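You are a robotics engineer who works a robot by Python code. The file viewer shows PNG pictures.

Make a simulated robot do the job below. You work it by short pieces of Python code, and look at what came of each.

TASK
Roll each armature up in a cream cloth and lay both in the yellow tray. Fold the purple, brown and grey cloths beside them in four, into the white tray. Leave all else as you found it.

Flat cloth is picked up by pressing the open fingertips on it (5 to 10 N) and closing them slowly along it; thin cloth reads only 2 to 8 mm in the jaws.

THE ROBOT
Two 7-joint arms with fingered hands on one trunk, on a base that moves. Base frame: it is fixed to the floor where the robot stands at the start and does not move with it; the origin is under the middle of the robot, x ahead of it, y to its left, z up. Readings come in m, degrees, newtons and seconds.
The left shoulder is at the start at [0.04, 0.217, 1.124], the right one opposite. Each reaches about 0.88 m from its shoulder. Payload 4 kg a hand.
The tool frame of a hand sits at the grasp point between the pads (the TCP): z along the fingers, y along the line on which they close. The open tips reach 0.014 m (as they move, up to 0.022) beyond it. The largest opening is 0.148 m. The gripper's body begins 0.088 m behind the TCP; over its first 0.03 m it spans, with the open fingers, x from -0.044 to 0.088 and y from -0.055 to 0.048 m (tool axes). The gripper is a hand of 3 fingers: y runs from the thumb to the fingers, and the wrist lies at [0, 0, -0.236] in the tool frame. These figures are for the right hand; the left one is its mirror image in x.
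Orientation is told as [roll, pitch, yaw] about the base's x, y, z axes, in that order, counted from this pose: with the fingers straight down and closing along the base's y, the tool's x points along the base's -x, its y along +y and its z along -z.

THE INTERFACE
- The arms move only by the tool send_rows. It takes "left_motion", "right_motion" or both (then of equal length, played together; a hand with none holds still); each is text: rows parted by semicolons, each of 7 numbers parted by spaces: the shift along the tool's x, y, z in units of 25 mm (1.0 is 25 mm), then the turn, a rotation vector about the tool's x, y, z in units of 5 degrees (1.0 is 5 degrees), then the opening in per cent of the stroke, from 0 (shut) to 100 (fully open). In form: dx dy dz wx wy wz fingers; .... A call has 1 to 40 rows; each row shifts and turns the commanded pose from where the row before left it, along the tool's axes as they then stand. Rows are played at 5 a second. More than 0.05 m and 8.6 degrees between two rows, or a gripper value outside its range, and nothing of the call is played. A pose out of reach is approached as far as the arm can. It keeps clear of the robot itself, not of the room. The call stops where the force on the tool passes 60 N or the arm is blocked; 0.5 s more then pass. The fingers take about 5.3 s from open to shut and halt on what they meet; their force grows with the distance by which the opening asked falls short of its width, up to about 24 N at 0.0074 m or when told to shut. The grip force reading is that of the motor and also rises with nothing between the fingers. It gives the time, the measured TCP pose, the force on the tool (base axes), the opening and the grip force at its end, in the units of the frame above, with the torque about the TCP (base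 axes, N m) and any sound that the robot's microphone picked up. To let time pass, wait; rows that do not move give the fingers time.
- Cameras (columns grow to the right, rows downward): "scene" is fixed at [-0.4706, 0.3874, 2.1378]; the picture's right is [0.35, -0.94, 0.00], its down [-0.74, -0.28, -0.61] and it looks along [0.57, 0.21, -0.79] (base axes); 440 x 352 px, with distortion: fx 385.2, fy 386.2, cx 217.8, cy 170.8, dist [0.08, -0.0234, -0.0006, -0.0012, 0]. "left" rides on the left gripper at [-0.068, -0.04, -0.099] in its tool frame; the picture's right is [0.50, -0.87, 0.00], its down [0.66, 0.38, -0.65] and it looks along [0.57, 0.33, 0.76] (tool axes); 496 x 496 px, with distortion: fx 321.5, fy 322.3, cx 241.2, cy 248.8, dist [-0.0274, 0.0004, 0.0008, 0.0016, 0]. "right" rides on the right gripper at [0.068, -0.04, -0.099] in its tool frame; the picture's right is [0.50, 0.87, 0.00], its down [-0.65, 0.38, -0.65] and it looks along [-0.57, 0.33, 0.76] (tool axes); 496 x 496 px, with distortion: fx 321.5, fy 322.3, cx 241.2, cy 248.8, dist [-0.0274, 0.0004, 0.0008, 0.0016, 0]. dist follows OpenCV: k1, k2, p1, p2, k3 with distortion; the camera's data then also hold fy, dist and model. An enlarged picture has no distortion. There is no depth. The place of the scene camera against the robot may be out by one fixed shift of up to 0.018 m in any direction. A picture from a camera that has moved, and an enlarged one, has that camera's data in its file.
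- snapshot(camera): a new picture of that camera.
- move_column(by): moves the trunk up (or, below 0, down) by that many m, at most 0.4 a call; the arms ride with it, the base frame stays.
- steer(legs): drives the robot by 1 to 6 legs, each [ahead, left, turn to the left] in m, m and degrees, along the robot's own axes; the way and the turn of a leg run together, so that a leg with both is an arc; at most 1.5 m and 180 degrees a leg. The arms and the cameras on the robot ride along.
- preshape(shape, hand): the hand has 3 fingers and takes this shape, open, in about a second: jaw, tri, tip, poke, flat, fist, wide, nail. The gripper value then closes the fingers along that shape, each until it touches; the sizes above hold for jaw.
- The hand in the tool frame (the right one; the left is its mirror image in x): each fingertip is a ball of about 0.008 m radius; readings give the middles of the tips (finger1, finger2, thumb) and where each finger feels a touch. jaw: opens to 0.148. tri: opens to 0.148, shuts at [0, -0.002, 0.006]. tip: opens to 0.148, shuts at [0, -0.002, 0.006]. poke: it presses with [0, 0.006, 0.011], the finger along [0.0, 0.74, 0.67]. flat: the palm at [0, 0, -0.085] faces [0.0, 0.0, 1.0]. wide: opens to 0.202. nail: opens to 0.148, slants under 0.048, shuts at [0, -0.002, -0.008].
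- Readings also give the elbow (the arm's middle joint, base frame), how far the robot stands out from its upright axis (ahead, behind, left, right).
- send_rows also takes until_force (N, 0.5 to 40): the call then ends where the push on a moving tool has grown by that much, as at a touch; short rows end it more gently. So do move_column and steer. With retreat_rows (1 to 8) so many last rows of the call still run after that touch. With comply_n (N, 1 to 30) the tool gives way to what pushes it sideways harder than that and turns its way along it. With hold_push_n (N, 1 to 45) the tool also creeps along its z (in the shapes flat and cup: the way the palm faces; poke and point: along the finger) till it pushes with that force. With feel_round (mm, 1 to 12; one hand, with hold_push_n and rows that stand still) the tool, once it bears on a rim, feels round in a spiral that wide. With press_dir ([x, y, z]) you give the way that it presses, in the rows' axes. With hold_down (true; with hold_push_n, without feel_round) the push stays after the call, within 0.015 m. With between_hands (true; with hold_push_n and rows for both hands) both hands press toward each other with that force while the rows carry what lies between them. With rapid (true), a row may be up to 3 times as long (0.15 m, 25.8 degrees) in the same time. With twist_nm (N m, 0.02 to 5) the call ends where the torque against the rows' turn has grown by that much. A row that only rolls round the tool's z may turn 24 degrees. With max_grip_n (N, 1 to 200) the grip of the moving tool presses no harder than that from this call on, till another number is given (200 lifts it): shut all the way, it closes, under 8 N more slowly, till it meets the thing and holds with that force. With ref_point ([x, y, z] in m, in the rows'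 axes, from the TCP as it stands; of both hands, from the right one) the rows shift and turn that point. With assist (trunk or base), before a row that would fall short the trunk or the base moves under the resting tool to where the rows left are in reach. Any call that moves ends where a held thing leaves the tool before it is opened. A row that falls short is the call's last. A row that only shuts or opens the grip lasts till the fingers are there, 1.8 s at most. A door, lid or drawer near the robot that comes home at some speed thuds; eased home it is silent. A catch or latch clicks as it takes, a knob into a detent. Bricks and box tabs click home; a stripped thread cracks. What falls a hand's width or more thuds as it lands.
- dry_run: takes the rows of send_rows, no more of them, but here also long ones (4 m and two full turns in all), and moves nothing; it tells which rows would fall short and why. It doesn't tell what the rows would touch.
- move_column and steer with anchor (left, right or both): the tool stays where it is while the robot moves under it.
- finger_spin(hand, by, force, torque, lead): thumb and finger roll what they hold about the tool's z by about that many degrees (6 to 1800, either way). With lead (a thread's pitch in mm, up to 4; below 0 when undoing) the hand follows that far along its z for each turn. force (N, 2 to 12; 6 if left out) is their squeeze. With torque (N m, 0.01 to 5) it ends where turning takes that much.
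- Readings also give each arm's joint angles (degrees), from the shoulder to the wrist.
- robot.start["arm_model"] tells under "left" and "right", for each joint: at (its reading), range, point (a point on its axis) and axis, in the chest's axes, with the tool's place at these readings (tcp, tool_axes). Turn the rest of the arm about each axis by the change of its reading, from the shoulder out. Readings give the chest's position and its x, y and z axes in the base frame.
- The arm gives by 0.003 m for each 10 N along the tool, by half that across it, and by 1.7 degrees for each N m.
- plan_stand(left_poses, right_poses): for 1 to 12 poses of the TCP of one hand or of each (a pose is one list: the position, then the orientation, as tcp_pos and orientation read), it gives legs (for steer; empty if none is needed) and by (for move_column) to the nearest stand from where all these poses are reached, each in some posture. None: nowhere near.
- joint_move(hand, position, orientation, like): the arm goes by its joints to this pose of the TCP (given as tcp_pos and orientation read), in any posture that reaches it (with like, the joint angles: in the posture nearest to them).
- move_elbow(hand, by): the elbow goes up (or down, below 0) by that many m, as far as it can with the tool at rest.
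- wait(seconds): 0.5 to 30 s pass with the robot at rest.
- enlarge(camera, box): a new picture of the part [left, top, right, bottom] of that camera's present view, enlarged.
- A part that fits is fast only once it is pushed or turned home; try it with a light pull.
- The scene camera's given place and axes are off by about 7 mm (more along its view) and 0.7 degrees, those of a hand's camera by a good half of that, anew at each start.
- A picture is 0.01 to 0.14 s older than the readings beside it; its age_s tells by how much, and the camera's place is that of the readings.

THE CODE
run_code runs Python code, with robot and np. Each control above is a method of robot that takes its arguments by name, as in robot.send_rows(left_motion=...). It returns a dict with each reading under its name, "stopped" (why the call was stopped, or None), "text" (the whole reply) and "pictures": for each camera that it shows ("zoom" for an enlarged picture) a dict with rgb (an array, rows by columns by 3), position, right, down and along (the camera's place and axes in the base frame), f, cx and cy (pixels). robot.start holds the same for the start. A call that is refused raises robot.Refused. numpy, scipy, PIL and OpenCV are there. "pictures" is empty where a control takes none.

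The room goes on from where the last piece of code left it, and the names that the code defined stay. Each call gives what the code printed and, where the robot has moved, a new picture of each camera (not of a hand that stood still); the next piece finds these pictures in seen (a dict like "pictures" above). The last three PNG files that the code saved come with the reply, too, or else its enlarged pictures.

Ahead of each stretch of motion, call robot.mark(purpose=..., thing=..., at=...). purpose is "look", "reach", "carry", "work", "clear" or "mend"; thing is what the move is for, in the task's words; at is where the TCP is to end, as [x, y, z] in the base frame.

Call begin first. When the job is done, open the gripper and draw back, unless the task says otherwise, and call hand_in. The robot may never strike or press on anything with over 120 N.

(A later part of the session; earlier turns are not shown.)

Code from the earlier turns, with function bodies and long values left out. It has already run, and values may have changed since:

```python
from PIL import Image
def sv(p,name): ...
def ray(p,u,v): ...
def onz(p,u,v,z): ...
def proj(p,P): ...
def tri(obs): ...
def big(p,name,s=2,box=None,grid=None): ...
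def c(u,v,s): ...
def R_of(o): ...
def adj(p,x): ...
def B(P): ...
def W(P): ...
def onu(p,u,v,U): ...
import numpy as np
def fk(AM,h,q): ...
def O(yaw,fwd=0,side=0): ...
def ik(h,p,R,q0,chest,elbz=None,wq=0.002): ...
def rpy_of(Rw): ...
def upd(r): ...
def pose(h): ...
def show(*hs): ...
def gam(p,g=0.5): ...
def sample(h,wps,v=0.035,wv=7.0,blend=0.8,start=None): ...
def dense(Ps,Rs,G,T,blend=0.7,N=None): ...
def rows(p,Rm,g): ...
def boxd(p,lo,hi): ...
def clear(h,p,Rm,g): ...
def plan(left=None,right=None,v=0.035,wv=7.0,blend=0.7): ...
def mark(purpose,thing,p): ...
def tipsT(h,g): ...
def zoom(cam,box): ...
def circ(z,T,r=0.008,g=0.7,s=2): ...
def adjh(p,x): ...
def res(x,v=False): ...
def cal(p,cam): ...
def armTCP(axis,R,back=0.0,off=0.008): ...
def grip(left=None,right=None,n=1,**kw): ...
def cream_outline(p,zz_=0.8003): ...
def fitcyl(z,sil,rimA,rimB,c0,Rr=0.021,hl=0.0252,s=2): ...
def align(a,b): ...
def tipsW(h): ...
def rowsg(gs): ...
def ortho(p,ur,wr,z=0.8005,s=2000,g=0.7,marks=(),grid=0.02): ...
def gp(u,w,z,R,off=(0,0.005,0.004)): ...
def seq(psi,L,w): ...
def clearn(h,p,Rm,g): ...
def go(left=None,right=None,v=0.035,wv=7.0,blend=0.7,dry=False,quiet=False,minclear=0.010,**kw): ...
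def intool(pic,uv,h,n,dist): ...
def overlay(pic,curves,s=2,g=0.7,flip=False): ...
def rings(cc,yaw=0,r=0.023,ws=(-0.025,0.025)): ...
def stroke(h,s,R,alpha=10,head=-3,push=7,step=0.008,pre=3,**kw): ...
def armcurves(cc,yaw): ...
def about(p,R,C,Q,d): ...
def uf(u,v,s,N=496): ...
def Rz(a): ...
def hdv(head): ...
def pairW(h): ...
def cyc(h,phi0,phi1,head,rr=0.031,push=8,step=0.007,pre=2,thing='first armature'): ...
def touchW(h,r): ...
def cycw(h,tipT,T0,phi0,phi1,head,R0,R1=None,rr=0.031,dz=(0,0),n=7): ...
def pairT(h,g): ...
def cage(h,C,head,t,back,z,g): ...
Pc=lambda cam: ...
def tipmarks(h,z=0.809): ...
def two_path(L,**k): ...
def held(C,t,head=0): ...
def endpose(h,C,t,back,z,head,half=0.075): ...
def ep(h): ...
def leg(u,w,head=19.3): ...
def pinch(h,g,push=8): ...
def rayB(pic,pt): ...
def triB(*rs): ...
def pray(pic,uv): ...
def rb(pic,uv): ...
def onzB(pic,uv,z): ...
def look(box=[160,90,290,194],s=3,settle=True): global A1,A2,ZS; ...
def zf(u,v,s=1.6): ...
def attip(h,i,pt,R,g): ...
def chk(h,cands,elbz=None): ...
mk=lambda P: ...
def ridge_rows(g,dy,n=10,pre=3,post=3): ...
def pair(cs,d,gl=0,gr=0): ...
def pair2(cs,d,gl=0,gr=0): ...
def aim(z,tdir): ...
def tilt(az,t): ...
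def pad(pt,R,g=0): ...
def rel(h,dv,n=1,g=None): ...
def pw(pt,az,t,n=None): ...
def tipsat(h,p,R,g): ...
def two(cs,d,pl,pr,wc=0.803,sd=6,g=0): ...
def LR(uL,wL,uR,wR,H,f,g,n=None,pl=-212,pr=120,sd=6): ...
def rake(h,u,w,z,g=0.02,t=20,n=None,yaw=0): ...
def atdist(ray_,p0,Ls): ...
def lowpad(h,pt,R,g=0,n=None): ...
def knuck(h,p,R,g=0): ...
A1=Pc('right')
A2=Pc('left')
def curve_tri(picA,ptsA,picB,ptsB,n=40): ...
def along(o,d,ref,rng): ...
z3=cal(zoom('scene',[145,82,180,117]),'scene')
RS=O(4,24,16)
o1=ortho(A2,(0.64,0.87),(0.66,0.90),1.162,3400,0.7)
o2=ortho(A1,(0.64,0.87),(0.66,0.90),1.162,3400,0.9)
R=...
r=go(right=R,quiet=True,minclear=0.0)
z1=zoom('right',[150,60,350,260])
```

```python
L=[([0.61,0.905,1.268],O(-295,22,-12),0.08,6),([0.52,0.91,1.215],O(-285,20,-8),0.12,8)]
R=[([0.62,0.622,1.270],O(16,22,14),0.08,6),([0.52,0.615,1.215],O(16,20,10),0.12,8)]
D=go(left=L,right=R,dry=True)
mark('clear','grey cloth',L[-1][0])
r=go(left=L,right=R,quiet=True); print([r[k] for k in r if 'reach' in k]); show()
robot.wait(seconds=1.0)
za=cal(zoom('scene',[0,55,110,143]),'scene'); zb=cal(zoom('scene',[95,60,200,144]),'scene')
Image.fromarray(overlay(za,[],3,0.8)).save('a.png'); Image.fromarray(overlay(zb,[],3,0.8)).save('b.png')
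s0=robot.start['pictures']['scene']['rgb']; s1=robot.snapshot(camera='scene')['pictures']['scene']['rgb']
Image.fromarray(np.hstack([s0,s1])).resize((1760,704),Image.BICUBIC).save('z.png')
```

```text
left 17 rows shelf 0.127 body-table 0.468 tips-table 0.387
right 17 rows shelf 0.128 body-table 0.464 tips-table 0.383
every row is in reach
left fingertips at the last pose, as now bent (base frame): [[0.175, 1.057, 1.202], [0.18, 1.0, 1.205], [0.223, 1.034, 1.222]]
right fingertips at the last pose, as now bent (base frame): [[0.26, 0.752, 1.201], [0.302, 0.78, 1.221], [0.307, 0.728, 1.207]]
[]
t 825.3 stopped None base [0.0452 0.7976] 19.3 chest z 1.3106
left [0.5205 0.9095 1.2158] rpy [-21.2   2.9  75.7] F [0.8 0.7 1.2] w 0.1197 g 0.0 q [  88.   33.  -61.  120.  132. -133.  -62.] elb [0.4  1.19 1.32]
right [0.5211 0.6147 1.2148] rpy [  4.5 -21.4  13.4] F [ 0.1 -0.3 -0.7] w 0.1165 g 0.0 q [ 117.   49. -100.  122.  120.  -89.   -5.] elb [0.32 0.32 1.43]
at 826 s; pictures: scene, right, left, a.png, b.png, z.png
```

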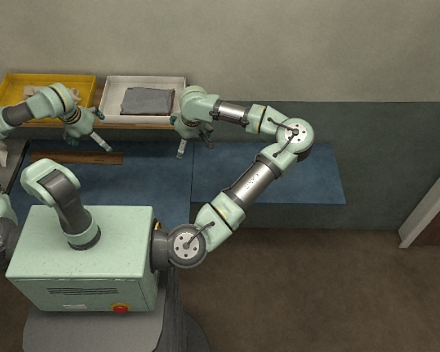

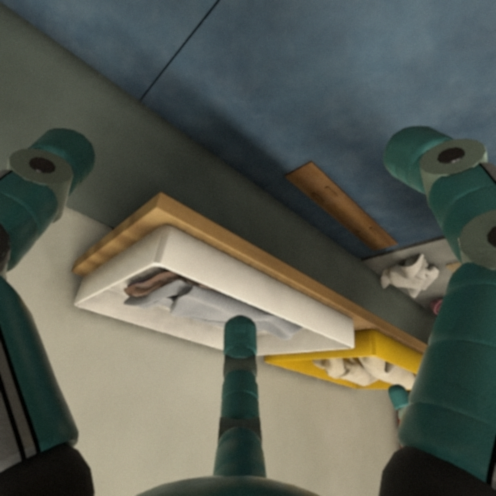

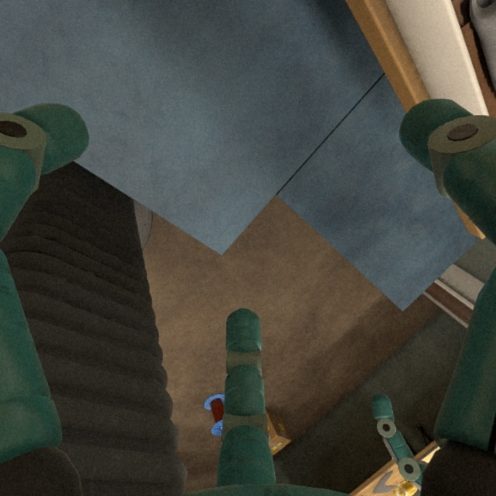

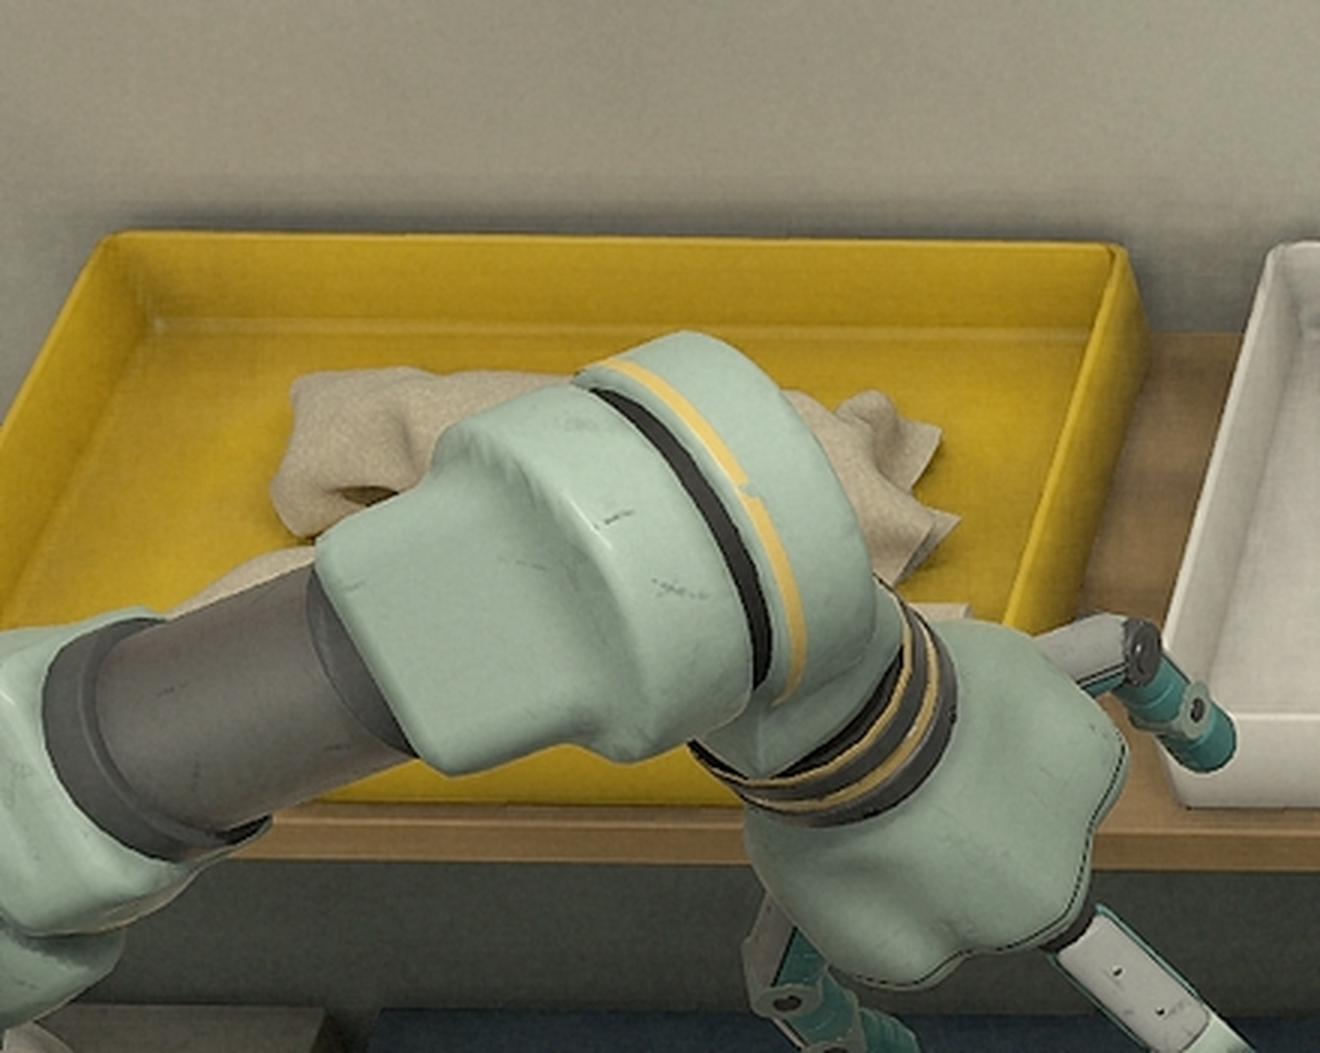

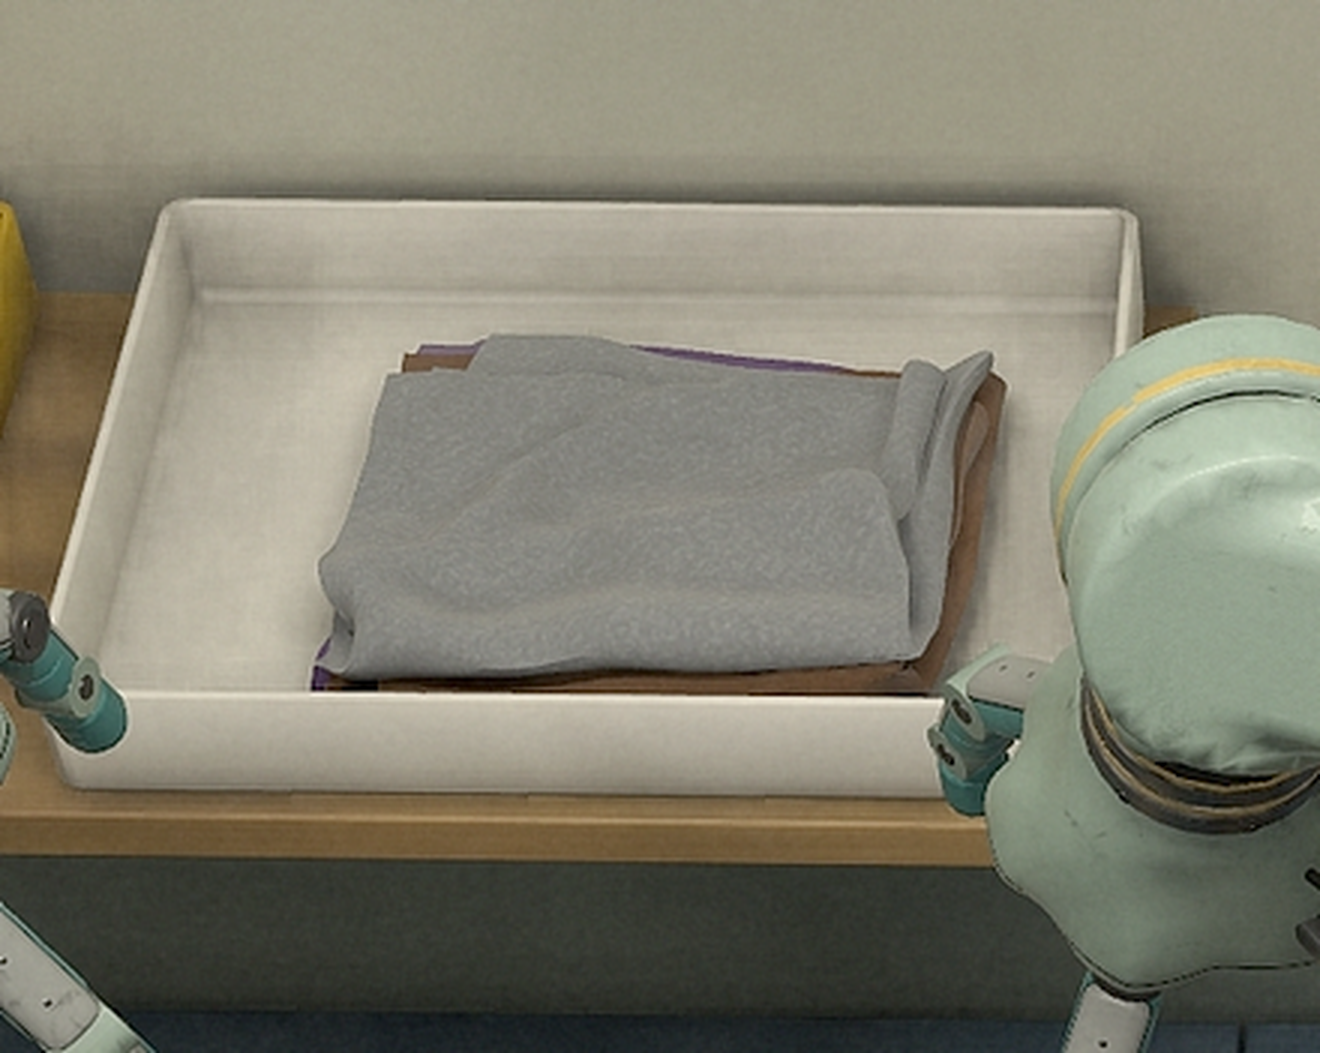

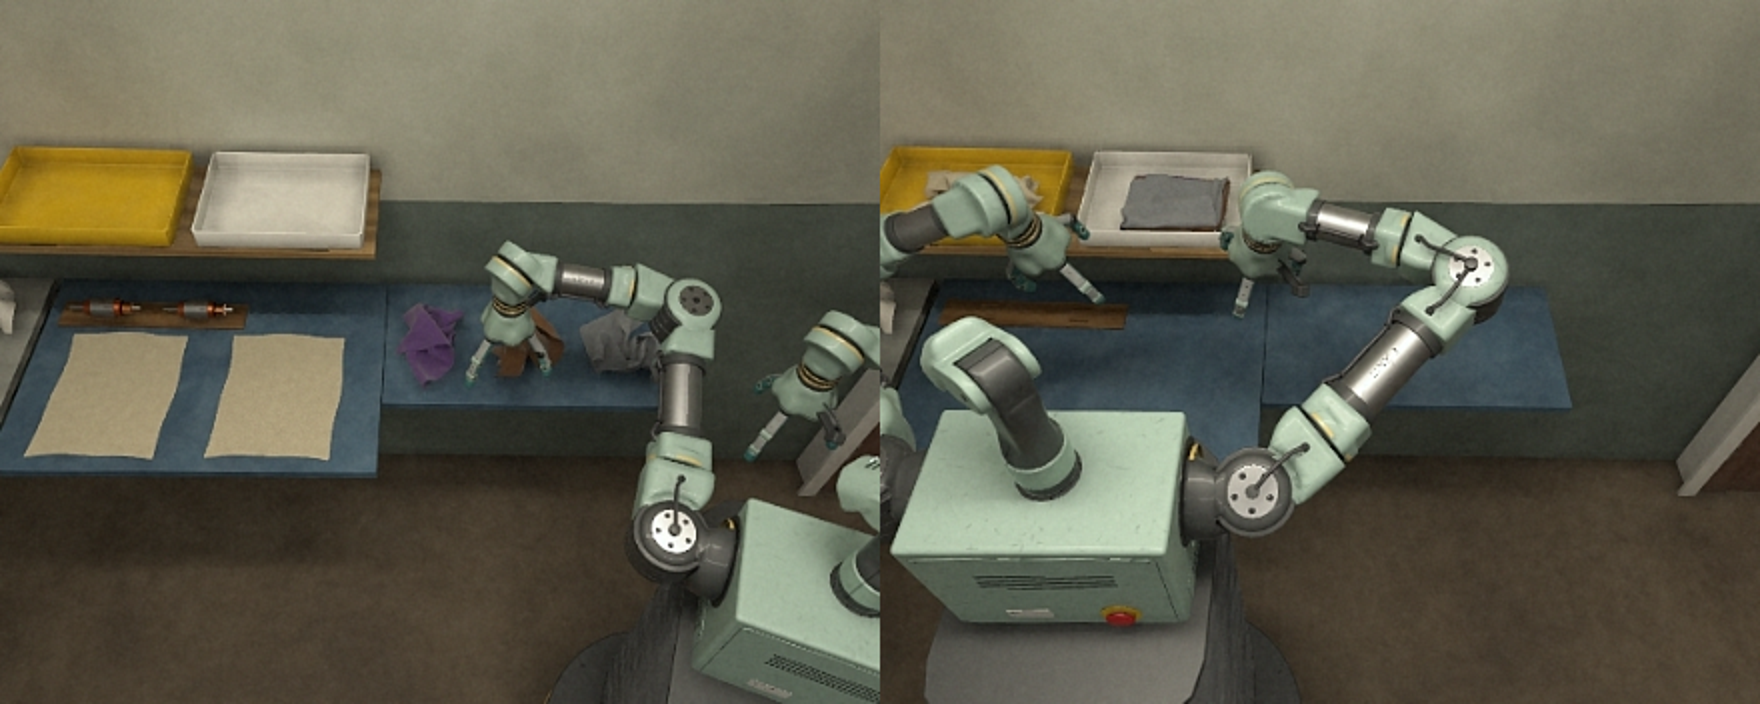

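Request:
hand_in()

```text
Handed in.
```

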